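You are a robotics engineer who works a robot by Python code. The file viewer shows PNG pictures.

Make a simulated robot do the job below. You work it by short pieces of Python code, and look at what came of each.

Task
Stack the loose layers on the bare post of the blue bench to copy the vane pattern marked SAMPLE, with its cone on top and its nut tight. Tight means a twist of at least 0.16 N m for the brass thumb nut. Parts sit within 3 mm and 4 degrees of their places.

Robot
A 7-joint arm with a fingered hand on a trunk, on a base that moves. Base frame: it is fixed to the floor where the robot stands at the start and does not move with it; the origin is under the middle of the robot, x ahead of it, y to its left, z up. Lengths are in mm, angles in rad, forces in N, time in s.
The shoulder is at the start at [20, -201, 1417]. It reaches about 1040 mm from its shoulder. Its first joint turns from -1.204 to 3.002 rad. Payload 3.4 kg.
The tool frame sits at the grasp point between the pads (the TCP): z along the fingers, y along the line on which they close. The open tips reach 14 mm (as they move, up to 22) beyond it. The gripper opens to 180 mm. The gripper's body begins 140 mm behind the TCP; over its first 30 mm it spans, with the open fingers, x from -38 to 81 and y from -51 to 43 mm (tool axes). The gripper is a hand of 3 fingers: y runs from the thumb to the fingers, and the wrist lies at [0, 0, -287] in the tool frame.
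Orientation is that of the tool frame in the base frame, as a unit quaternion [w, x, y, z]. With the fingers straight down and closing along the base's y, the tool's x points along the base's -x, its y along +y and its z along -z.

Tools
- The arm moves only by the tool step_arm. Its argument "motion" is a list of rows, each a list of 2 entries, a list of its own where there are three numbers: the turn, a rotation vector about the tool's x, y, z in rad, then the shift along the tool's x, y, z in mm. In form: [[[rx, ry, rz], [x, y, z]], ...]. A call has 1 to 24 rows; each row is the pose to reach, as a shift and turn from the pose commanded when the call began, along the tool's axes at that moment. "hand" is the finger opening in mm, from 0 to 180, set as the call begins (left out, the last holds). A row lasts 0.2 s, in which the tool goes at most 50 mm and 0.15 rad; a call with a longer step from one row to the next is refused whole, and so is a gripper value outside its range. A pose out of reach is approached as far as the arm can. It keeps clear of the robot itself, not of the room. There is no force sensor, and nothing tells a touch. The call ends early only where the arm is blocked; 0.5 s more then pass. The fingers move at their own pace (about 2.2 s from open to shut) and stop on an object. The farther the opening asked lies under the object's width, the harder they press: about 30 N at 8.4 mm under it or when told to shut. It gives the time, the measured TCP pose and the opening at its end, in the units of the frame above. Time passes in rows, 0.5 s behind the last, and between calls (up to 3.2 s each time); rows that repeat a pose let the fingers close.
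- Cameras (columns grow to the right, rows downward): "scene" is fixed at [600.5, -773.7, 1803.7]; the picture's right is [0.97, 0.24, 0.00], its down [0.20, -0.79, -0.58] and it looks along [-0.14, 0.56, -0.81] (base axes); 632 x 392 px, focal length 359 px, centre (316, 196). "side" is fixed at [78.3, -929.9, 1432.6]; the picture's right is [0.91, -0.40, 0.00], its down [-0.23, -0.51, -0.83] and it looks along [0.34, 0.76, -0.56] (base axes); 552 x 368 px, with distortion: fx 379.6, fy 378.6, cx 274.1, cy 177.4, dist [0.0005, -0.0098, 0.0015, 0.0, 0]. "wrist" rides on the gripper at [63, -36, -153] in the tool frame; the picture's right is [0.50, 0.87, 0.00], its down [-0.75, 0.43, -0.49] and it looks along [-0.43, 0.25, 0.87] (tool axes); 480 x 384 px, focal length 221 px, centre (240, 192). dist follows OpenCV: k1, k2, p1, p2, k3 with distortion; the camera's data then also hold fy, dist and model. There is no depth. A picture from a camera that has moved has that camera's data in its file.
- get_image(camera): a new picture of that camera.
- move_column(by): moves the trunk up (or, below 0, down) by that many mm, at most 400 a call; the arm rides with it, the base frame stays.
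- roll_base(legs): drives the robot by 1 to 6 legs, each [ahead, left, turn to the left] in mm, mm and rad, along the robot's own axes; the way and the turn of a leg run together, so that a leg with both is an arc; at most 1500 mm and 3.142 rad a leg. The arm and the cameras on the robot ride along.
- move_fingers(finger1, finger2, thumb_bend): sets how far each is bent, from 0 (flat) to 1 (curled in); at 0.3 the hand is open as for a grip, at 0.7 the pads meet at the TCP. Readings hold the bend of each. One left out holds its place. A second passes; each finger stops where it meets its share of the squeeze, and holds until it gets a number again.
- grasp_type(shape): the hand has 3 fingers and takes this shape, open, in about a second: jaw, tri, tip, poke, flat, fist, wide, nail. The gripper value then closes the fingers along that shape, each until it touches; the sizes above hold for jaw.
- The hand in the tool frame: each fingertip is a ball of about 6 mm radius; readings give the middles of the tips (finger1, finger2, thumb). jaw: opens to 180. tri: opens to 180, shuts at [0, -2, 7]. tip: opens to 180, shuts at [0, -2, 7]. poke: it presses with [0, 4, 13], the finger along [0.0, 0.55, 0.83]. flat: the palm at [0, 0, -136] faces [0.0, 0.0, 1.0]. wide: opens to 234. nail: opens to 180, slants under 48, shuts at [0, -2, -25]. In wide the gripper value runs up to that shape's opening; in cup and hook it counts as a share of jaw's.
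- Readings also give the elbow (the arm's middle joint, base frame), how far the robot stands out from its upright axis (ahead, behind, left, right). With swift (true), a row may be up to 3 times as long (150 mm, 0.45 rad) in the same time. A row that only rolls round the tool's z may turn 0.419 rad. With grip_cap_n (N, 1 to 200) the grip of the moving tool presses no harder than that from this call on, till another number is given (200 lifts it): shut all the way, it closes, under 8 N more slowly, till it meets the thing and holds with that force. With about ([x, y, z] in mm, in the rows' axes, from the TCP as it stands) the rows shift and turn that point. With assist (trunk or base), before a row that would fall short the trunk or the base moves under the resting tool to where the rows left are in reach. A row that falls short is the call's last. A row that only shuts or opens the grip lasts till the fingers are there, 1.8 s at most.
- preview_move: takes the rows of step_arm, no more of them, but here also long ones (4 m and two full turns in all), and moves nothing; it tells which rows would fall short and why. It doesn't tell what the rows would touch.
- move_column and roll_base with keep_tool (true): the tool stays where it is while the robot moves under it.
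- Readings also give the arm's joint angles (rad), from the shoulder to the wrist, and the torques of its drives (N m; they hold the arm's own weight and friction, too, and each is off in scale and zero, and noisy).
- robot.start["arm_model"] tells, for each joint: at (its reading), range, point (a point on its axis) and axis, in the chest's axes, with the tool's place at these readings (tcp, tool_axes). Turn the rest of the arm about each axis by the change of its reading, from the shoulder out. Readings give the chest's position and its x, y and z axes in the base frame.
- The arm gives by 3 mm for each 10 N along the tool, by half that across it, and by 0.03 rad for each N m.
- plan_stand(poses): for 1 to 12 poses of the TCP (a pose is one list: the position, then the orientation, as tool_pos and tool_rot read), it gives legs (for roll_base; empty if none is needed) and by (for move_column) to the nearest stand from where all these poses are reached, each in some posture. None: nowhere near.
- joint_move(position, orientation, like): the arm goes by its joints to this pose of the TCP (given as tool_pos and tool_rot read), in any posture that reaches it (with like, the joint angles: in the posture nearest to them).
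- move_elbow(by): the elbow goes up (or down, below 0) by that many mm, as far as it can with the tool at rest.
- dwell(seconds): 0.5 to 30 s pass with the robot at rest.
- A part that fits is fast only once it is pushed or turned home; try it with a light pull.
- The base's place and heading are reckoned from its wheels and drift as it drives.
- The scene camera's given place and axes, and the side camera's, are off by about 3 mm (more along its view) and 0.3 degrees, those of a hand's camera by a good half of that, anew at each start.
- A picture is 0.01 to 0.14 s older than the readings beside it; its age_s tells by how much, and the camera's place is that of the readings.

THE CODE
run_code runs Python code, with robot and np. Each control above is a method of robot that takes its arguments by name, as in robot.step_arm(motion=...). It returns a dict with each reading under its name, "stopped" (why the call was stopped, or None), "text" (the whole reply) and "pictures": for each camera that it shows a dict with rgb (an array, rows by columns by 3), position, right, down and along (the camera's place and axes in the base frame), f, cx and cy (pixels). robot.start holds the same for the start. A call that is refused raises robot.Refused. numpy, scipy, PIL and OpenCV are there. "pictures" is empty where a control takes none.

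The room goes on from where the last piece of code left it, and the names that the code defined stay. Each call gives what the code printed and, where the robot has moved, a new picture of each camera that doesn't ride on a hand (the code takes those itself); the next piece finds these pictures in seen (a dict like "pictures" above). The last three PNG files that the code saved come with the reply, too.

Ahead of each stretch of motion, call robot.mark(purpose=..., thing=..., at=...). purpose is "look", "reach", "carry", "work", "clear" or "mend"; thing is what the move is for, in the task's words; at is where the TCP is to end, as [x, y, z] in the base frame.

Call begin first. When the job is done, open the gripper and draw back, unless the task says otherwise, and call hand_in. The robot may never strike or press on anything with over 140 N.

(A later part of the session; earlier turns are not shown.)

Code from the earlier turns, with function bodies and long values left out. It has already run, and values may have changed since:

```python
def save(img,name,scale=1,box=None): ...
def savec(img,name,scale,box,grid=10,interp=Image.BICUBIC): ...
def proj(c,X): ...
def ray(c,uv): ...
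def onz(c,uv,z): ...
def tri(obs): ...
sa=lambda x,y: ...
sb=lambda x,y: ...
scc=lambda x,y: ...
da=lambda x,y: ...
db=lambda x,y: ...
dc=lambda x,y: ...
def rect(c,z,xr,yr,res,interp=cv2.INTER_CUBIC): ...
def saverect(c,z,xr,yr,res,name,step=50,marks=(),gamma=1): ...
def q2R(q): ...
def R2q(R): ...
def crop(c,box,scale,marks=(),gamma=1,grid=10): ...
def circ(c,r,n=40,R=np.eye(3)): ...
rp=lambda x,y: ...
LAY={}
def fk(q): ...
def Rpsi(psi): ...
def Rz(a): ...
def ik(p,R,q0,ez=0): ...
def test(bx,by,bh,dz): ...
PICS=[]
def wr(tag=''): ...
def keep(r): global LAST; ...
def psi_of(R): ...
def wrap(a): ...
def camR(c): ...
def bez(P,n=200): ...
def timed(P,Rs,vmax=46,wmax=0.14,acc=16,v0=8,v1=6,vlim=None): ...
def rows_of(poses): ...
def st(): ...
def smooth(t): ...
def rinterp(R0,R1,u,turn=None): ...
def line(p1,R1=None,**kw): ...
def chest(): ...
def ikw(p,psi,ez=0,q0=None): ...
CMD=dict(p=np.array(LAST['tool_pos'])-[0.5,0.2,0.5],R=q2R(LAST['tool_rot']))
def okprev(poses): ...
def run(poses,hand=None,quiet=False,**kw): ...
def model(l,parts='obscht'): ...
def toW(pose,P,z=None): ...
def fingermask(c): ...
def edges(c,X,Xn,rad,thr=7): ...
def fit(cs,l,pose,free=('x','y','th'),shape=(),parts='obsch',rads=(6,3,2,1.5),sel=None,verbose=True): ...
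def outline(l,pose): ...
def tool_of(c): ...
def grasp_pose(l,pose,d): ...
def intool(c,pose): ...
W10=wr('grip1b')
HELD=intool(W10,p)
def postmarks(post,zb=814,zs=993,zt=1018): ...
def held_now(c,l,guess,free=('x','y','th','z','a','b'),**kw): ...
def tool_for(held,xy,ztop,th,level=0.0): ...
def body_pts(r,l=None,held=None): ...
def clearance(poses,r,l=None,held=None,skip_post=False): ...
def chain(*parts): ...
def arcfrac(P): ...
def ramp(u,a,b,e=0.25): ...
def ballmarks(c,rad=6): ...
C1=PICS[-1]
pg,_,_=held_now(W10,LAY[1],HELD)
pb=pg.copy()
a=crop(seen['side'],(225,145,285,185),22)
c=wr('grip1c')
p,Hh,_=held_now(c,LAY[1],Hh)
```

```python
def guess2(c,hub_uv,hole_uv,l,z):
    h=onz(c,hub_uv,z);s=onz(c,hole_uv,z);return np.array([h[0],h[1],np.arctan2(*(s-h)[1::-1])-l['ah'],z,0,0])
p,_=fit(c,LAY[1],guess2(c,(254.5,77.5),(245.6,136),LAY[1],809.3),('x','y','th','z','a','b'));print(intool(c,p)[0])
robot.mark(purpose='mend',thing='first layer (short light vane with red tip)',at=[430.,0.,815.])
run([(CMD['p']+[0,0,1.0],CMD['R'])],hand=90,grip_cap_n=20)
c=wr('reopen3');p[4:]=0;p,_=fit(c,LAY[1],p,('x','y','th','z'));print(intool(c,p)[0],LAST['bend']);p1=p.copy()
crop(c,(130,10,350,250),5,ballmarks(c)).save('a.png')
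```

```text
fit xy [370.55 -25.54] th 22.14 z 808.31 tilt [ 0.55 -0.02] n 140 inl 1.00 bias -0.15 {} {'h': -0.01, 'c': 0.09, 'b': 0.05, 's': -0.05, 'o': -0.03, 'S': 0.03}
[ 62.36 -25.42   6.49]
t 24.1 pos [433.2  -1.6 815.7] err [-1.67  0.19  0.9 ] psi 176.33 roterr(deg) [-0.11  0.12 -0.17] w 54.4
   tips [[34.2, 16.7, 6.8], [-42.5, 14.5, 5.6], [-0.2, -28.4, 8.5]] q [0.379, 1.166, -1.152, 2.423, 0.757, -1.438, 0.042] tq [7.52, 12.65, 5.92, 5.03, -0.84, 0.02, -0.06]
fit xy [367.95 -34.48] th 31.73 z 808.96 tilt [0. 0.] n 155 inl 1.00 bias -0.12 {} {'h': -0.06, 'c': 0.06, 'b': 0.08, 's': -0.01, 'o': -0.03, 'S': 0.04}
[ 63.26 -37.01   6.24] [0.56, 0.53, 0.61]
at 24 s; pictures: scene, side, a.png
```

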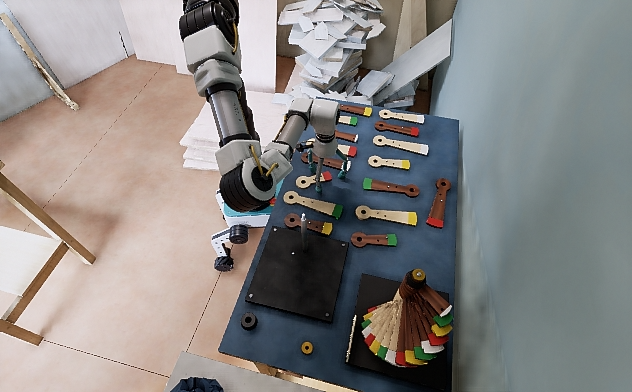

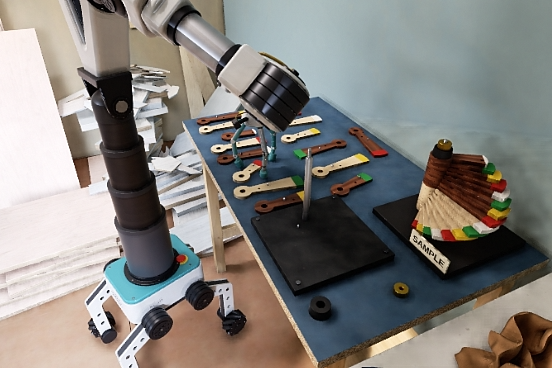

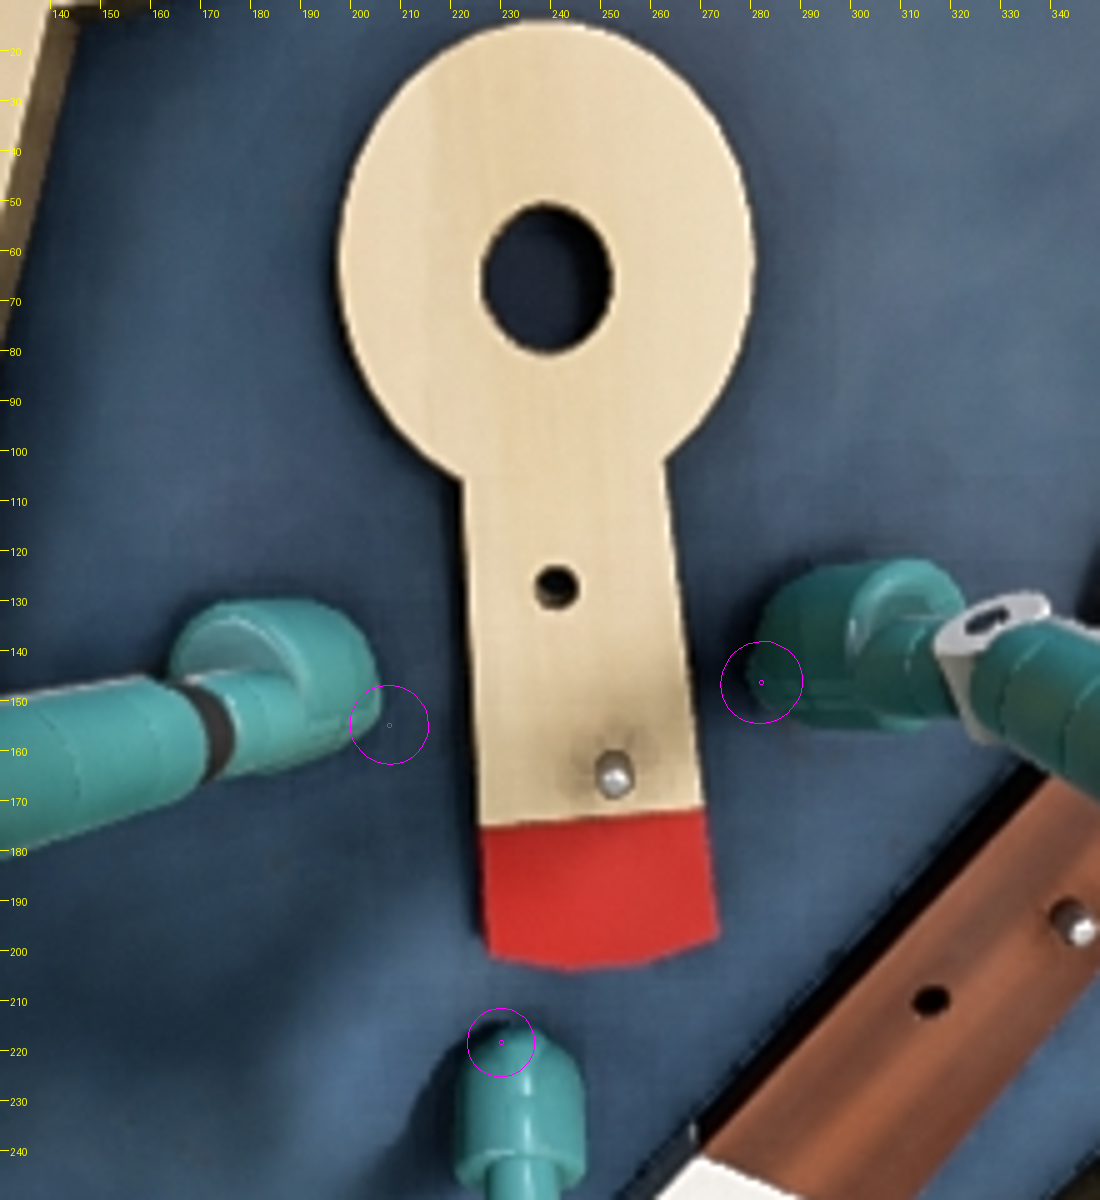

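```python
def gposeE(pose,a):
    th=pose[2];return np.array([pose[0]+a*np.cos(th),pose[1]+a*np.sin(th),0]),Rpsi(th-np.pi/2)
c=wr('reopen3b');p1,_=fit(c,LAY[1],p1,('x','y','th','z'))
g,gR=gposeE(p1,68);print(g)
S=CMD['p'].copy();top=np.array([g[0]+1,g[1],834.])
turn=wrap(psi_of(gR)-psi_of(CMD['R']));print(np.degrees(turn))
poses=[(S+[0,0,8],CMD['R']),(top,Rz(0.08)@CMD['R'])]+[(top,Rz(0.08+(turn-0.08)*u)@CMD['R']) for u in (0.13,0.32,0.51,0.70,0.88,1.0)]
run(poses,hand=80)
c=wr('preE1');p1,_=fit(c,LAY[1],p1,('x','y','th','z'));print(intool(c,p1)[0],tool_of(c)[0]-CMD['p'])
crop(c,(0,0,480,384),3,ballmarks(c)+outline(LAY[1],p1),grid=20).save('a.png')
```

```text
fit xy [367.92 -34.42] th 31.73 z 809.10 tilt [0. 0.] n 155 inl 1.00 bias -0.14 {} {'h': -0.07, 'c': 0.11, 'b': 0.1, 's': 0.02, 'o': -0.03, 'S': 0.02}
[425.76   1.34   0.  ]
125.22219719465703
t 26.6 pos [425.7  -0.7 832.9] err [-1.06 -2.04 -1.1 ] psi -58.25 roterr(deg) [0.06 0.1  0.02] w 78.8
   tips [[38.8, 22.7, 8.0], [-39.9, 22.8, 7.9], [0.5, -46.7, 8.1]] q [0.6, 1.22, -1.381, 2.48, 0.789, -1.396, -2.066] tq [8.98, 10.95, 6.2, 5.02, -0.94, 0.02, -0.05]
fit xy [367.22 -34.67] th 31.76 z 808.66 tilt [0. 0.] n 155 inl 1.00 bias -0.01 {} {'h': -0.06, 'c': 0.03, 'b': 0.0, 's': 0.1, 'o': -0.06, 'S': 0.06}
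[-0.86 67.95 24.33] [-1.34 -0.79 -1.21]
at 27 s; pictures: scene, side, a.png
```

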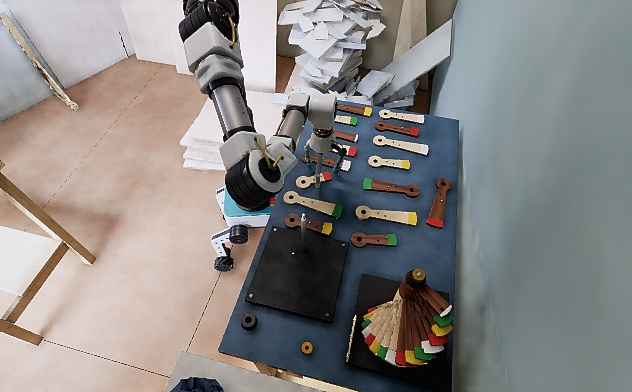

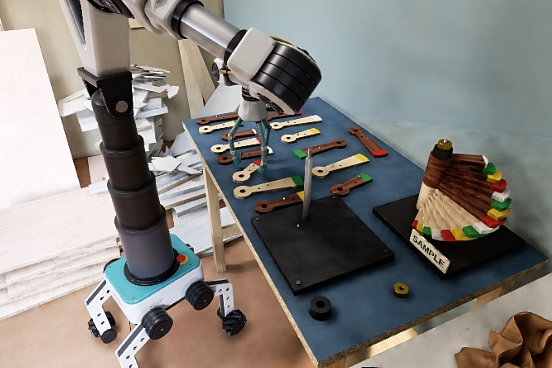

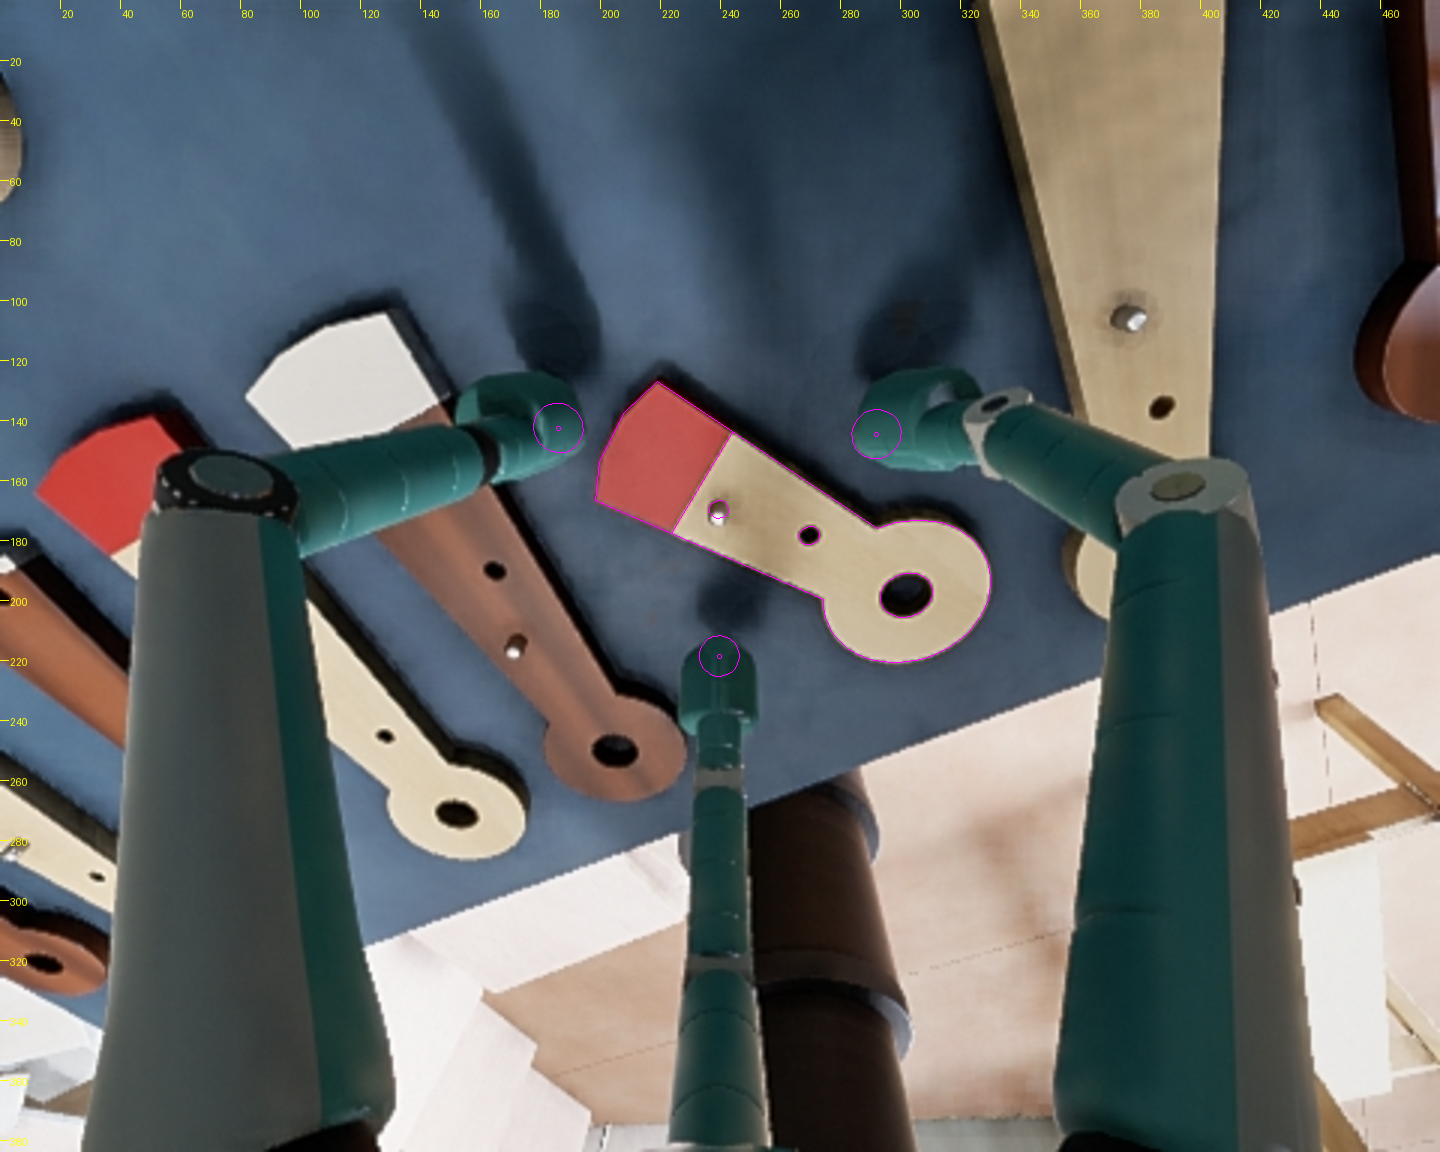

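```python
def bend(r): return float(0.3+(96-r)/225)
def touchE(l,a):
    r=25.
    for _ in range(5): r=(l['w0']+l['k']*(a-r/2)+5.5)/0.866
    return r,l['L']+5.5-a
def correct(c,pose,gfun,ztool):
    """commanded pose that brings the seen layer to its wanted place in the tool frame"""
    t,R=tool_of(c);g,gR=gfun(pose);g[2]=pose[3]+ztool
    dyaw=wrap(psi_of(gR)-psi_of(R))
    return CMD['p']+(g-t),Rpsi(psi_of(CMD['R'])+dyaw)
q,Q=correct(c,p1,lambda p:gposeE(p,68),5.7);print(q)
run(line(q,Q,vmax=10,acc=4,v0=6,v1=2))
c=wr('lowE1');p1,_=fit(c,LAY[1],p1,('x','y','th','z'));Hh=intool(c,p1);print(Hh[0])
assert np.linalg.norm(Hh[0]-[0,68,5.7])<3
rf,rt=touchE(LAY[1],68);print(rf,rt)
r=keep(robot.move_fingers(finger1=bend(rf-3),finger2=bend(rf-3),thumb_bend=bend(rt-3)));st();print(LAST['bend'],bend(rf-3),bend(rt-3))
c=wr('gripE1');p,Hh,_=held_now(c,LAY[1],Hh);print(Hh[0],np.degrees(np.arctan2(Hh[1][1,0],Hh[1][0,0])))
crop(c,(150,100,360,260),7,ballmarks(c)).save('a.png')
```

```text
[426.38   1.91 815.57]
t 27.8 pos [424.8   0.6 815.3] err [-1.58 -1.31 -0.27] psi -58.25 roterr(deg) [0.06 0.1  0.15] w 78.8
   tips [[39.9, 23.7, 8.4], [-39.9, 22.8, 7.9], [0.5, -46.7, 8.1]] q [0.578, 1.201, -1.396, 2.442, 0.752, -1.37, -2.07] tq [8.27, 10.58, 5.82, 4.79, -0.92, 0.05, 0.01]
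fit xy [366.47 -34.13] th 31.65 z 808.11 tilt [0. 0.] n 155 inl 1.00 bias -0.03 {} {'h': -0.02, 'c': 0.06, 'b': 0.01, 's': 0.09, 'o': -0.08, 'S': 0.06}
[-0.05 68.03  6.44]
25.264058232521823 39.44452590401457
t 28.6 pos [424.8   0.5 815.4] err [-1.58 -1.41 -0.17] psi -58.25 roterr(deg) [-0.1   0.06  0.15] w 46.1
   tips [[28.9, 16.1, 7.8], [-22.9, 12.0, 8.0], [0.3, -38.0, 7.5]] q [0.578, 1.201, -1.396, 2.442, 0.752, -1.372, -2.07] tq [8.43, 10.57, 5.98, 4.81, -0.83, 0.16, -0.05]
[0.59, 0.62, 0.56] 0.6277152967443475 0.5646909959821574
fit xy [364.21 -35.5 ] th 31.42 z 807.62 tilt [0.3  0.54] n 147 inl 1.00 bias -0.02 {} {'h': -0.07, 'c': -0.01, 'b': 0.03, 's': 0.05, 'o': -0.06, 'S': 0.05}
[-0.17 70.55  6.99] -89.68135188984775
at 29 s; pictures: scene, side, a.png
```

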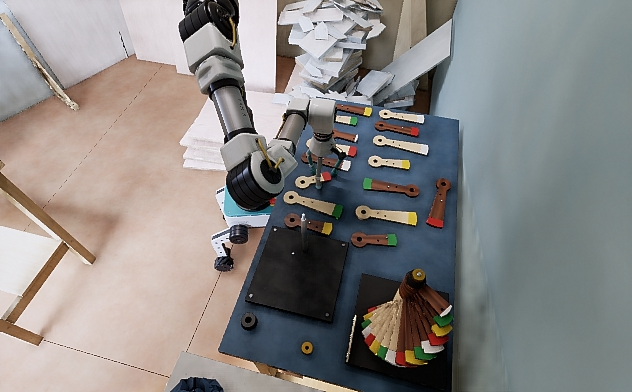

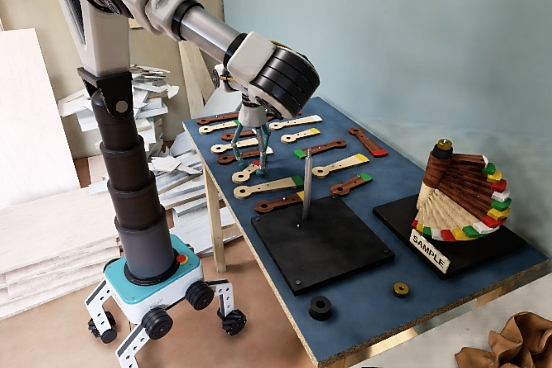

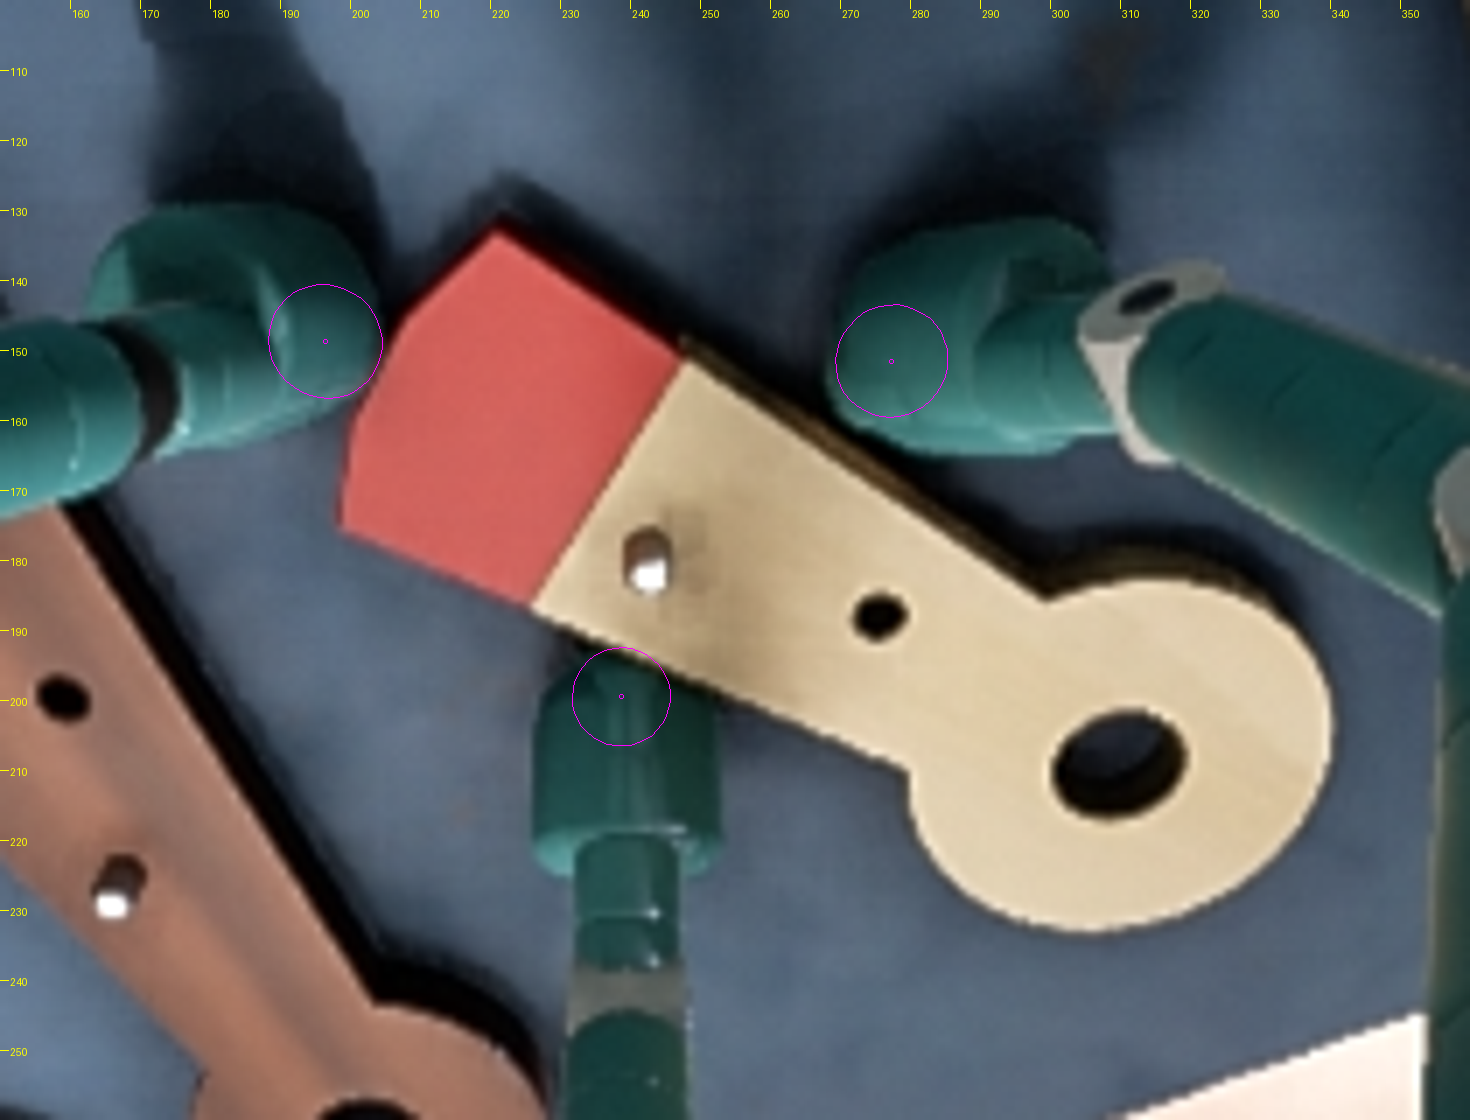

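```python
rr=robot.get_image(camera='wrist');print(rr['text'])
c=wr('gripE1');p,Hh,_=held_now(c,LAY[1],Hh);print(Hh[0],np.degrees(np.arctan2(Hh[1][1,0],Hh[1][0,0])))
crop(c,(150,100,360,260),7,ballmarks(c)).save('a.png')
print(r['text'])
print(robot.preview_move(motion=[[[0,0,0],[0,0,0]]])['text'])
```

```text
taken
fit xy [364.22 -35.5 ] th 31.42 z 807.63 tilt [0.29 0.53] n 147 inl 1.00 bias -0.03 {} {'h': -0.07, 'c': -0.01, 'b': 0.03, 's': 0.03, 'o': -0.06, 'S': 0.05}
[-0.17 70.55  6.98] -89.67927424224412
t: 28.6
tool_pos: [424.8, 0.5, 815.4]
tool_rot: [0.001, 0.874, -0.487, 0.0]
width: 46.1
shape: fingers
bend: [0.59, 0.62, 0.56]
fingertips: [[28.9, 16.1, 7.8], [-22.9, 12.0, 8.0], [0.3, -38.0, 7.5]]
joint angles: [0.578, 1.201, -1.396, 2.442, 0.752, -1.372, -2.07]
joint torques: [8.43, 10.57, 5.98, 4.81, -0.83, 0.16, -0.05]
elbow: [354.8, -340.4, 1201.3]
trunk travel left (down, up): [-443.0, 100.0]
robot x, y, heading: [64.1, 141.6, 0.328]
stands out: [378.0, 276.0, 268.0, 622.0]
chest position: [70.3, 134.2, 1338.8]
chest axes: [[0.9463, 0.3234, -0.0067], [-0.3233, 0.9463, 0.005], [0.008, -0.0026, 1.0]]
every row is in reach
fingertips at the last pose, as now bent (base frame): [[427.0, -31.0, 807.0], [404.0, 14.0, 807.0], [458.0, 21.0, 807.0]]
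at 29 s; pictures: scene, side, a.png
```

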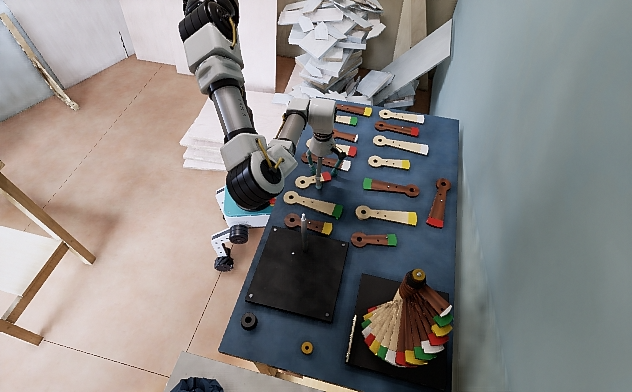

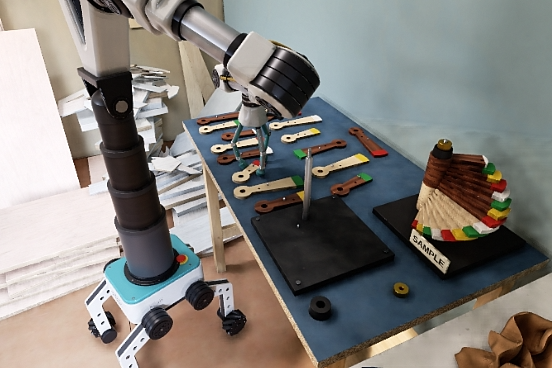

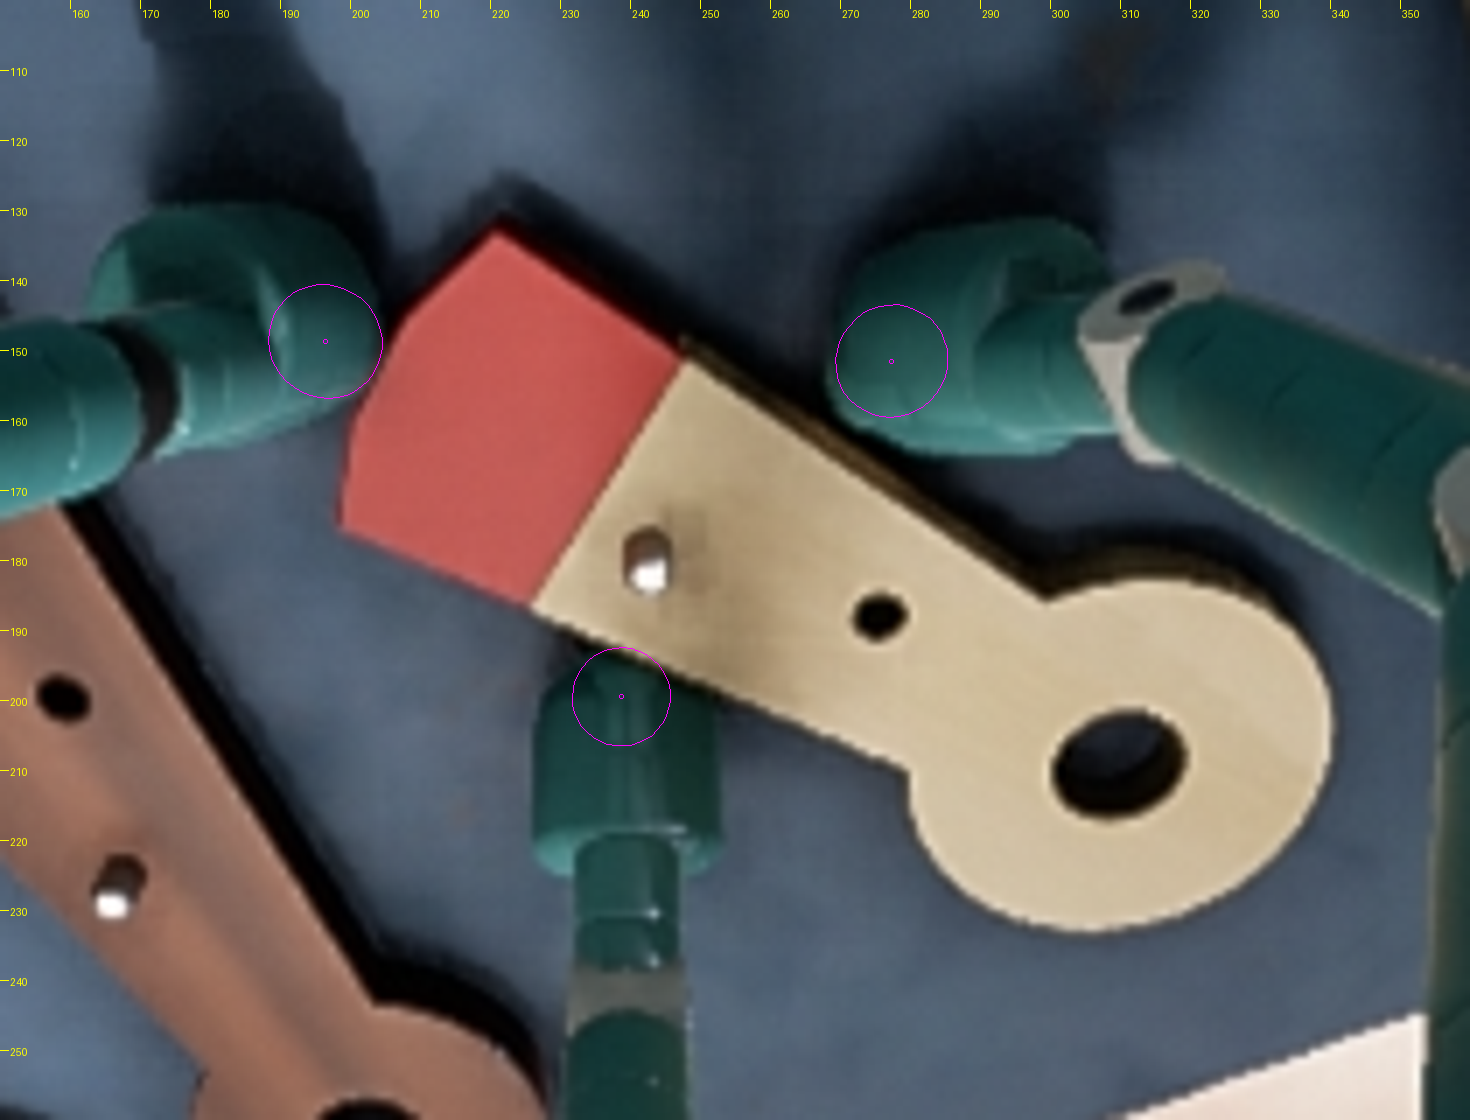

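```python
CMD['p']=CMD['p']+[-0.8,-0.9,-0.4]
r=keep(robot.move_fingers(finger1=bend(21.5),finger2=bend(21.5)));st();print(LAST['bend'])
c=wr('gripE1');p,Hh,_=held_now(c,LAY[1],Hh);print(Hh[0],np.degrees(np.arctan2(Hh[1][1,0],Hh[1][0,0])))
crop(c,(150,100,360,260),7,ballmarks(c)).save('a.png')
```

```text
t 30.4 pos [424.9   0.7 815.5] err [-0.68 -0.31  0.33] psi -58.25 roterr(deg) [0.01 0.26 0.15] w 38.7
   tips [[22.6, 10.7, 8.3], [-19.4, 11.8, 7.2], [-0.3, -38.0, 6.2]] q [0.578, 1.199, -1.396, 2.44, 0.754, -1.372, -2.07] tq [9.01, 12.05, 6.19, 4.14, -0.96, -0.05, -0.1]
[0.62, 0.63, 0.55]
fit xy [367.17 -38.12] th 34.32 z 808.03 tilt [0.61 0.32] n 136 inl 1.00 bias -0.05 {} {'h': -0.03, 'c': 0.03, 'b': 0.01, 's': 0.05, 'o': -0.06, 'S': 0.06}
[ 3.77 69.58  6.69] -92.59568457984591
at 30 s; pictures: scene, side, a.png
```

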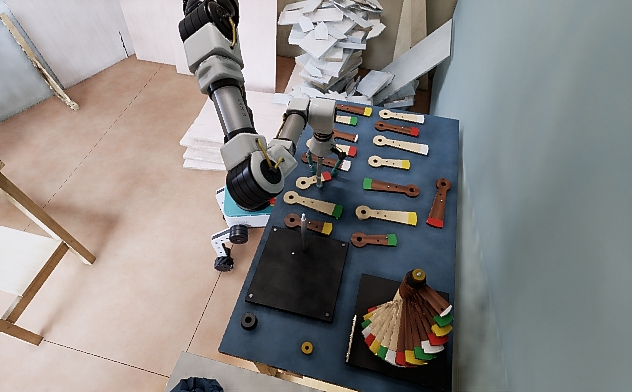

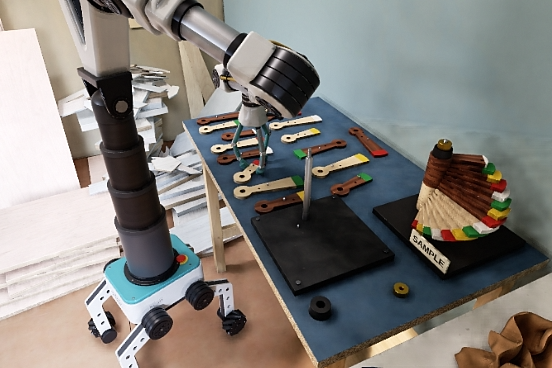

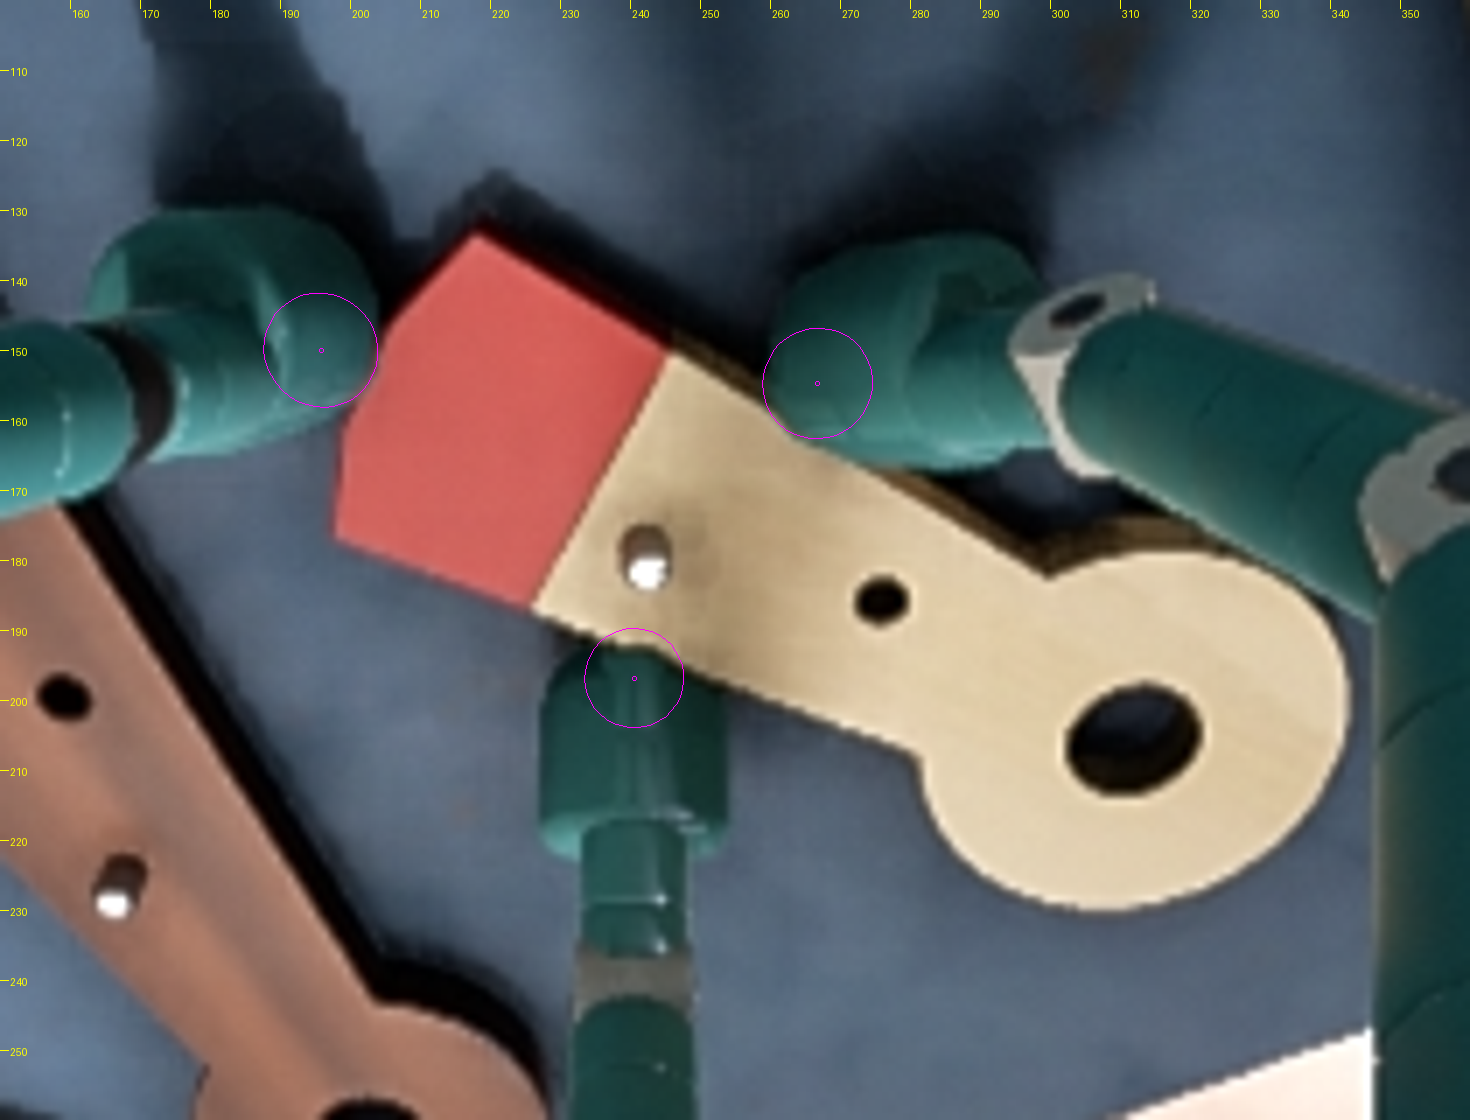

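```python
r=keep(robot.move_fingers(thumb_bend=bend(33)));st();print(LAST['bend'])
c=wr('gripE1');p,Hh,_=held_now(c,LAY[1],Hh);print(Hh[0],np.degrees(np.arctan2(Hh[1][1,0],Hh[1][0,0])))
robot.mark(purpose='carry',thing='first layer (short light vane with red tip)',at=[392.,-336.,830.])
S=CMD['p'].copy()
run([(S+[0,0,3],CMD['R']),(S+[1,0,9],CMD['R']),(S+[6,0,18],CMD['R']),(S+[14,-1,26],CMD['R'])])
c=wr('liftE1');p,H2,_=held_now(c,LAY[1],Hh);print(H2[0],np.degrees(np.arctan2(H2[1][1,0],H2[1][0,0])),LAST['bend'])
crop(c,(150,100,360,260),7,ballmarks(c)).save('a.png')
```

```text
t 31.8 pos [425.3   0.8 815.6] err [-0.28 -0.21  0.43] psi -58.25 roterr(deg) [0.01 0.26 0.15] w 39.7
   tips [[22.1, 9.9, 7.8], [-20.0, 12.1, 8.7], [-0.4, -38.3, 7.3]] q [0.578, 1.201, -1.395, 2.44, 0.756, -1.368, -2.072] tq [8.36, 11.91, 5.71, 4.35, -0.65, -0.35, -0.04]
[0.62, 0.62, 0.55]
fit xy [362.6 -40.1] th 33.83 z 808.75 tilt [0.01 0.5 ] n 139 inl 1.00 bias -0.03 {} {'h': -0.03, 'c': 0.01, 'b': 0.02, 's': 0.04, 'o': -0.05, 'S': 0.08}
[ 2.24 74.24  7.06] -92.07339707717121
t 33.1 pos [439.9   1.4 840.6] err [ 0.32  1.39 -0.57] psi -58.25 roterr(deg) [0.06 0.1  0.15] w 36.7
   tips [[25.1, 10.3, 8.0], [-17.2, 14.3, 8.3], [-0.4, -35.8, 8.2]] q [0.628, 1.223, -1.354, 2.466, 0.838, -1.401, -2.093] tq [9.71, 11.21, 6.65, 4.73, -0.82, -0.09, -0.02]
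fit xy [381.62 -47.03] th 38.07 z 827.86 tilt [ 0.43 -4.58] n 125 inl 0.99 bias -0.06 {} {'h': -0.1, 'c': -0.01, 'b': 0.02, 's': 0.02, 'o': -0.06, 'S': 0.04}
[ 9.84 74.43 13.21] -96.3371760215806 [0.61, 0.63, 0.57]
at 33 s; pictures: scene, side, a.png
```

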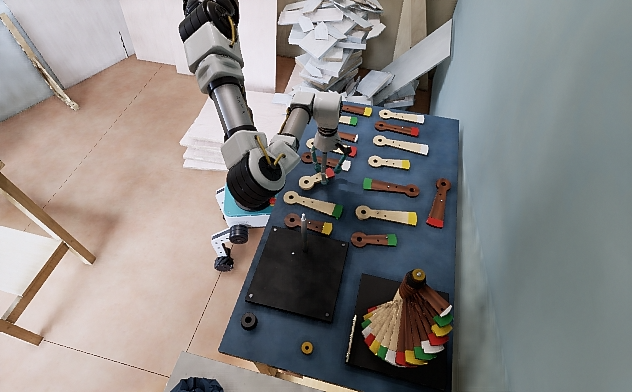

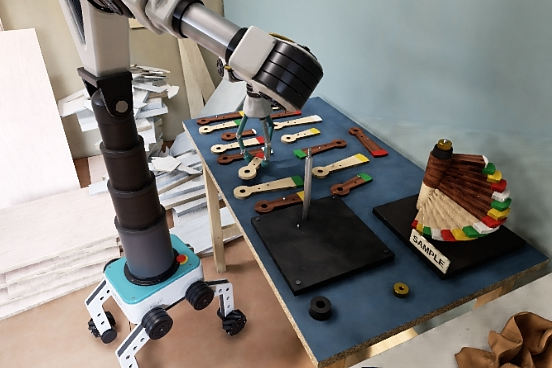

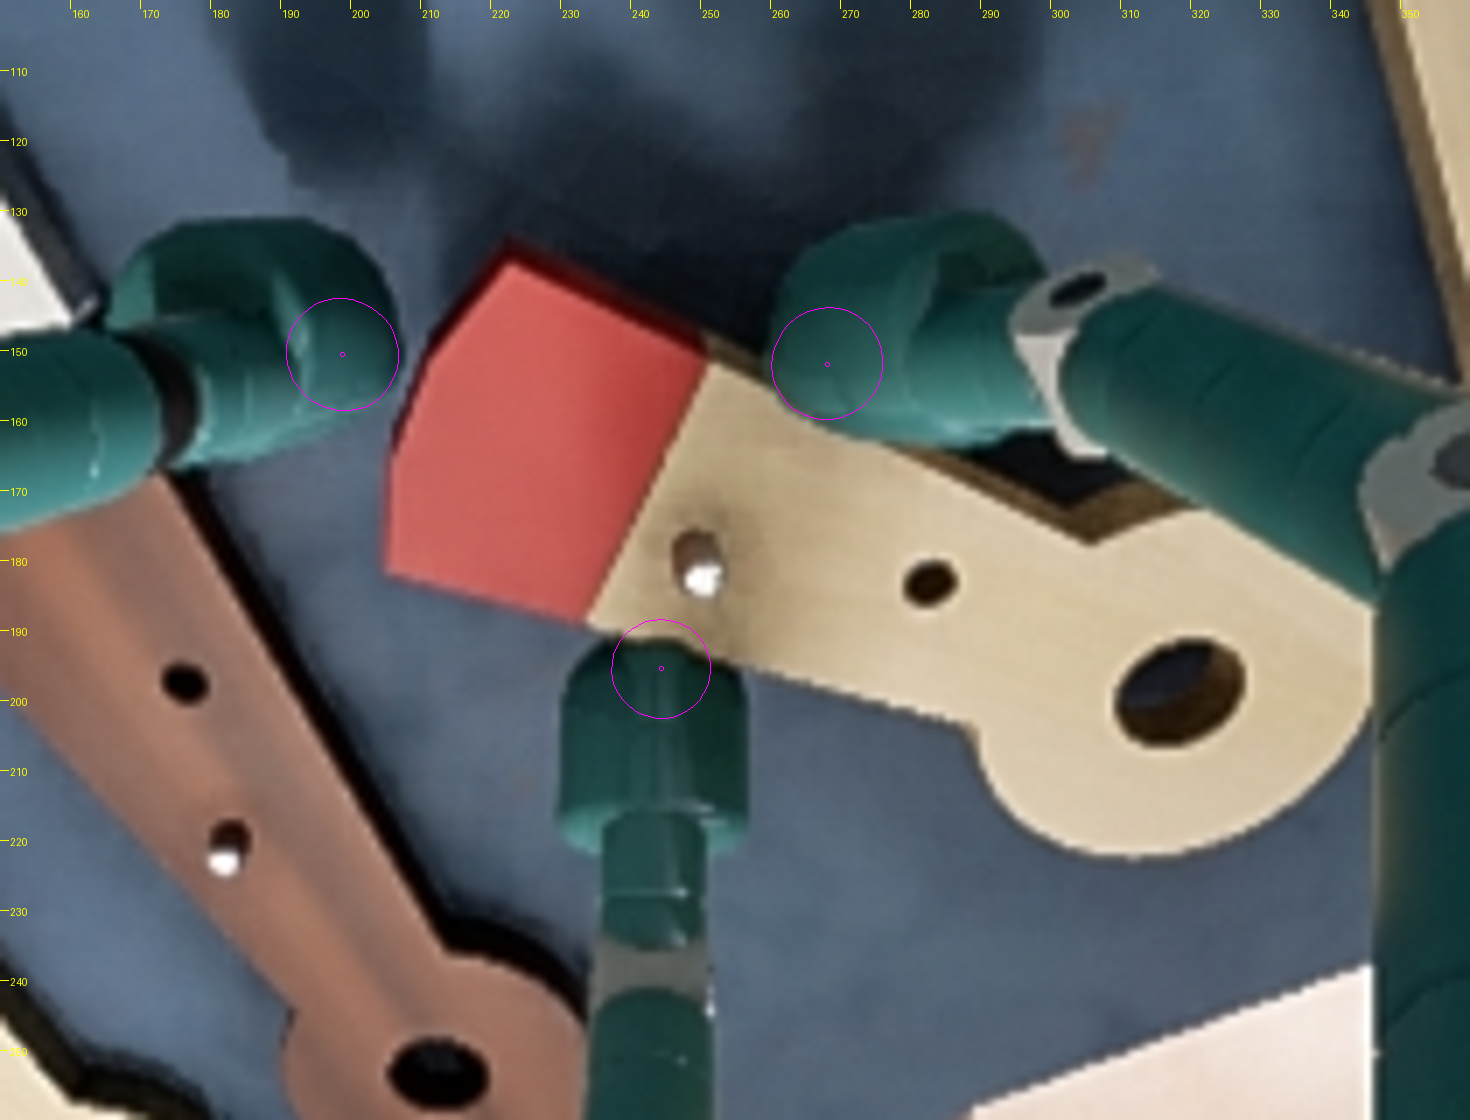

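```python
robot.mark(purpose='mend',thing='first layer (short light vane with red tip)',at=[440.,0.,816.])
run(line([CMD['p'][0],CMD['p'][1],815.7],vmax=10,acc=4,v0=6,v1=2))
c=wr('down');p,Hh,_=held_now(c,LAY[1],(H2[0]-[0,0,6],Rpsi(0).T@Rz(np.radians(96.3))));print(Hh[0],np.degrees(np.arctan2(Hh[1][1,0],Hh[1][0,0])),LAST['bend'])
r=keep(robot.move_fingers(finger1=bend(11),finger2=bend(11),thumb_bend=bend(22)));st();print(LAST['bend'])
c=wr('gripE1');p,Hh,_=held_now(c,LAY[1],Hh);print(Hh[0],np.degrees(np.arctan2(Hh[1][1,0],Hh[1][0,0])))
crop(c,(150,100,360,260),7,ballmarks(c)).save('a.png')
```

```text
t 34.3 pos [440.3   0.9 815.1] err [ 0.72  0.89 -0.6 ] psi -58.25 roterr(deg) [0.06 0.1  0.15] w 36.8
   tips [[25.1, 10.3, 8.0], [-17.2, 14.3, 8.3], [-0.4, -35.8, 8.2]] q [0.595, 1.196, -1.379, 2.412, 0.787, -1.367, -2.101] tq [7.92, 10.14, 6.0, 4.04, -0.82, -0.01, 0.04]
fit xy [381.82 -47.04] th 38.16 z 807.54 tilt [0.33 0.63] n 123 inl 0.99 bias -0.07 {} {'h': 0.06, 'c': 0.02, 'b': -0.03, 's': 0.03, 'o': -0.07, 'S': 0.06}
[ 9.93 74.51  7.31] -96.38560104382726 [0.61, 0.63, 0.57]
t 35.3 pos [440.2   1.2 817.3] err [0.62 1.19 1.6 ] psi -58.57 roterr(deg) [-0.21 -0.14 -0.16] w 20.0
   tips [[24.0, 9.6, 9.0], [-20.3, 10.1, 8.8], [-0.2, -15.1, 4.5]] q [0.597, 1.196, -1.375, 2.412, 0.791, -1.372, -2.096] tq [6.56, 10.16, 4.49, 3.67, -0.33, 0.21, 0.03]
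[0.61, 0.63, 0.64]
fit xy [380.42 -45.83] th 33.48 z 812.37 tilt [ 1.09 -8.55] n 44 inl 0.84 bias 0.00 {} {'c': 0.35, 'b': 0.26, 's': -0.05, 'o': 0.07, 'S': -0.0}
[ 7.28 74.93  5.1 ] -91.93834085316381
at 35 s; pictures: scene, side, a.png
```

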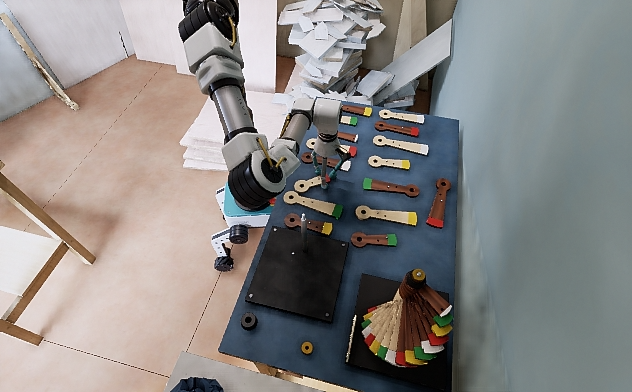

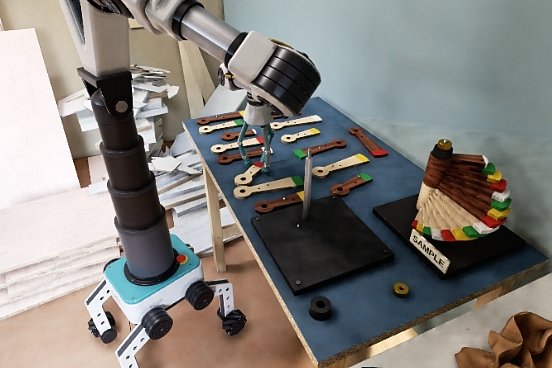

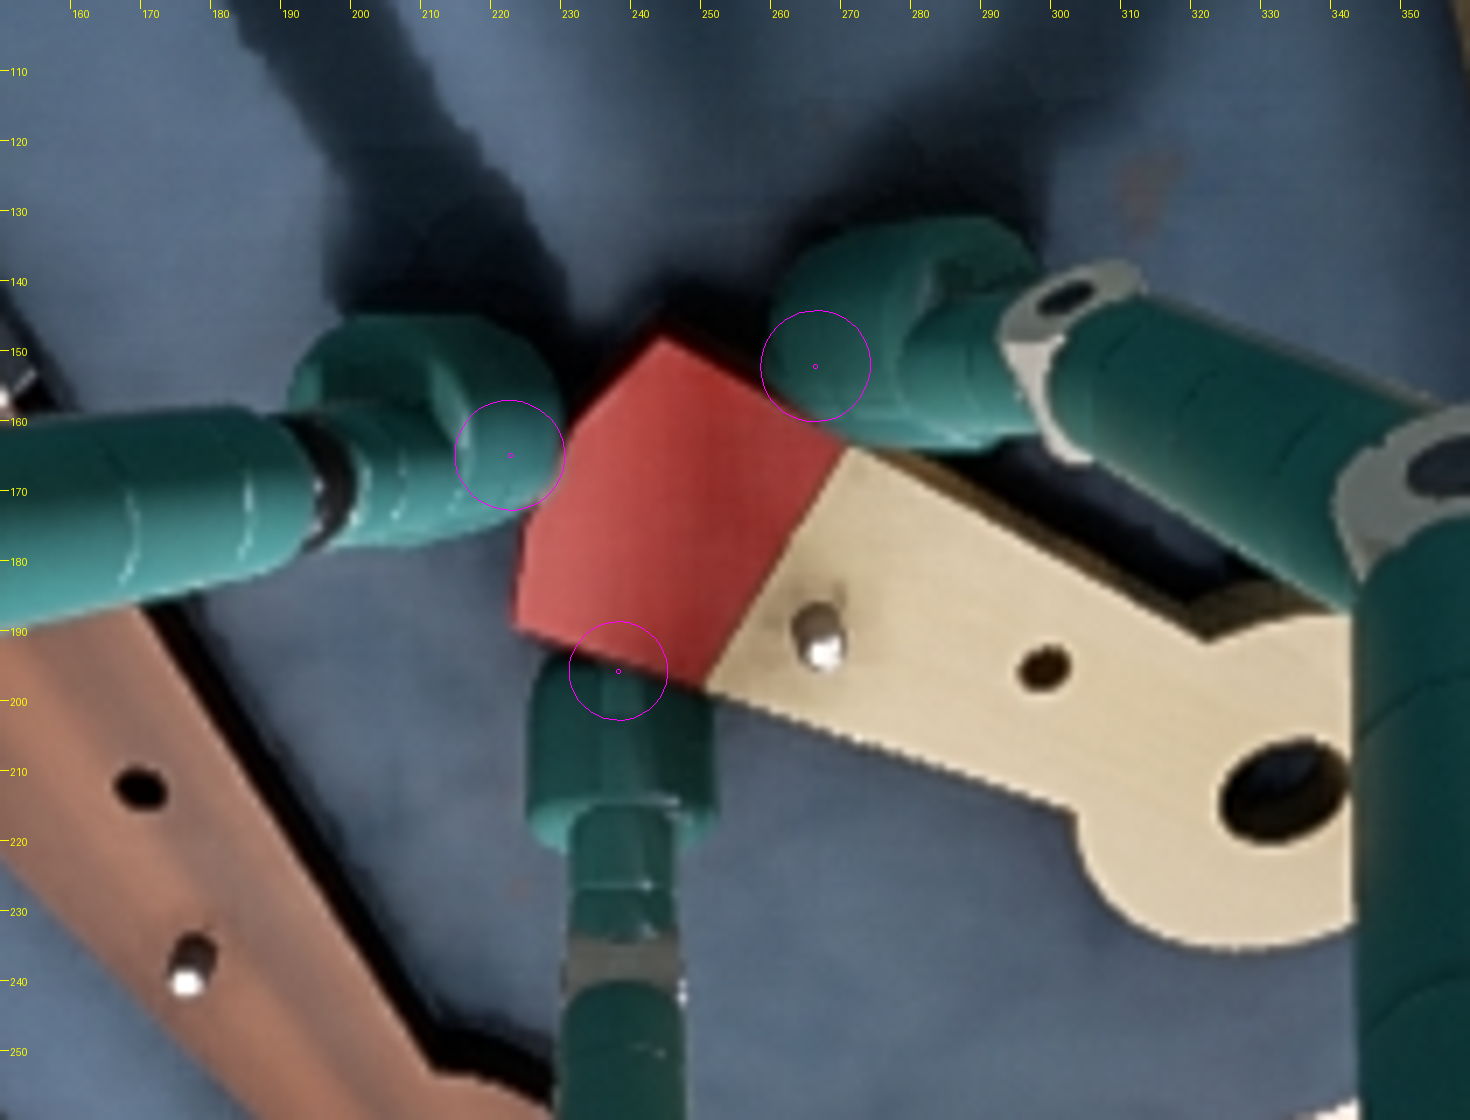

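```python
c=wr('gripE1');p,_=fit(c,LAY[1],guess2(c,(333,213),(299,195.5),LAY[1],809.3),('x','y','th','z','a','b'));Hh=intool(c,p);print(Hh[0],np.degrees(np.arctan2(Hh[1][1,0],Hh[1][0,0])))
for X in (0,102,85): print(X,Hh[0]+Hh[1]@[X,0,0])
crop(c,(150,100,360,260),7,ballmarks(c)+outline(LAY[1],p)).save('a.png')
crop(seen['side'],(225,150,285,195),22).save('b.png')
```

```text
fit xy [365.7  -54.21] th 35.36 z 809.62 tilt [-0.5  -1.39] n 119 inl 0.98 bias 0.00 {} {'h': -0.08, 'c': 0.03, 'b': 0.02, 's': 0.05, 'o': -0.07, 'S': 0.03}
[ 6.75 91.85  7.9 ] -93.91598001861888
0 [ 6.75 91.85  7.9 ]
102 [-0.22 -9.87  5.12]
85 [0.94 7.08 5.58]
at 35 s; pictures: a.png, b.png
```

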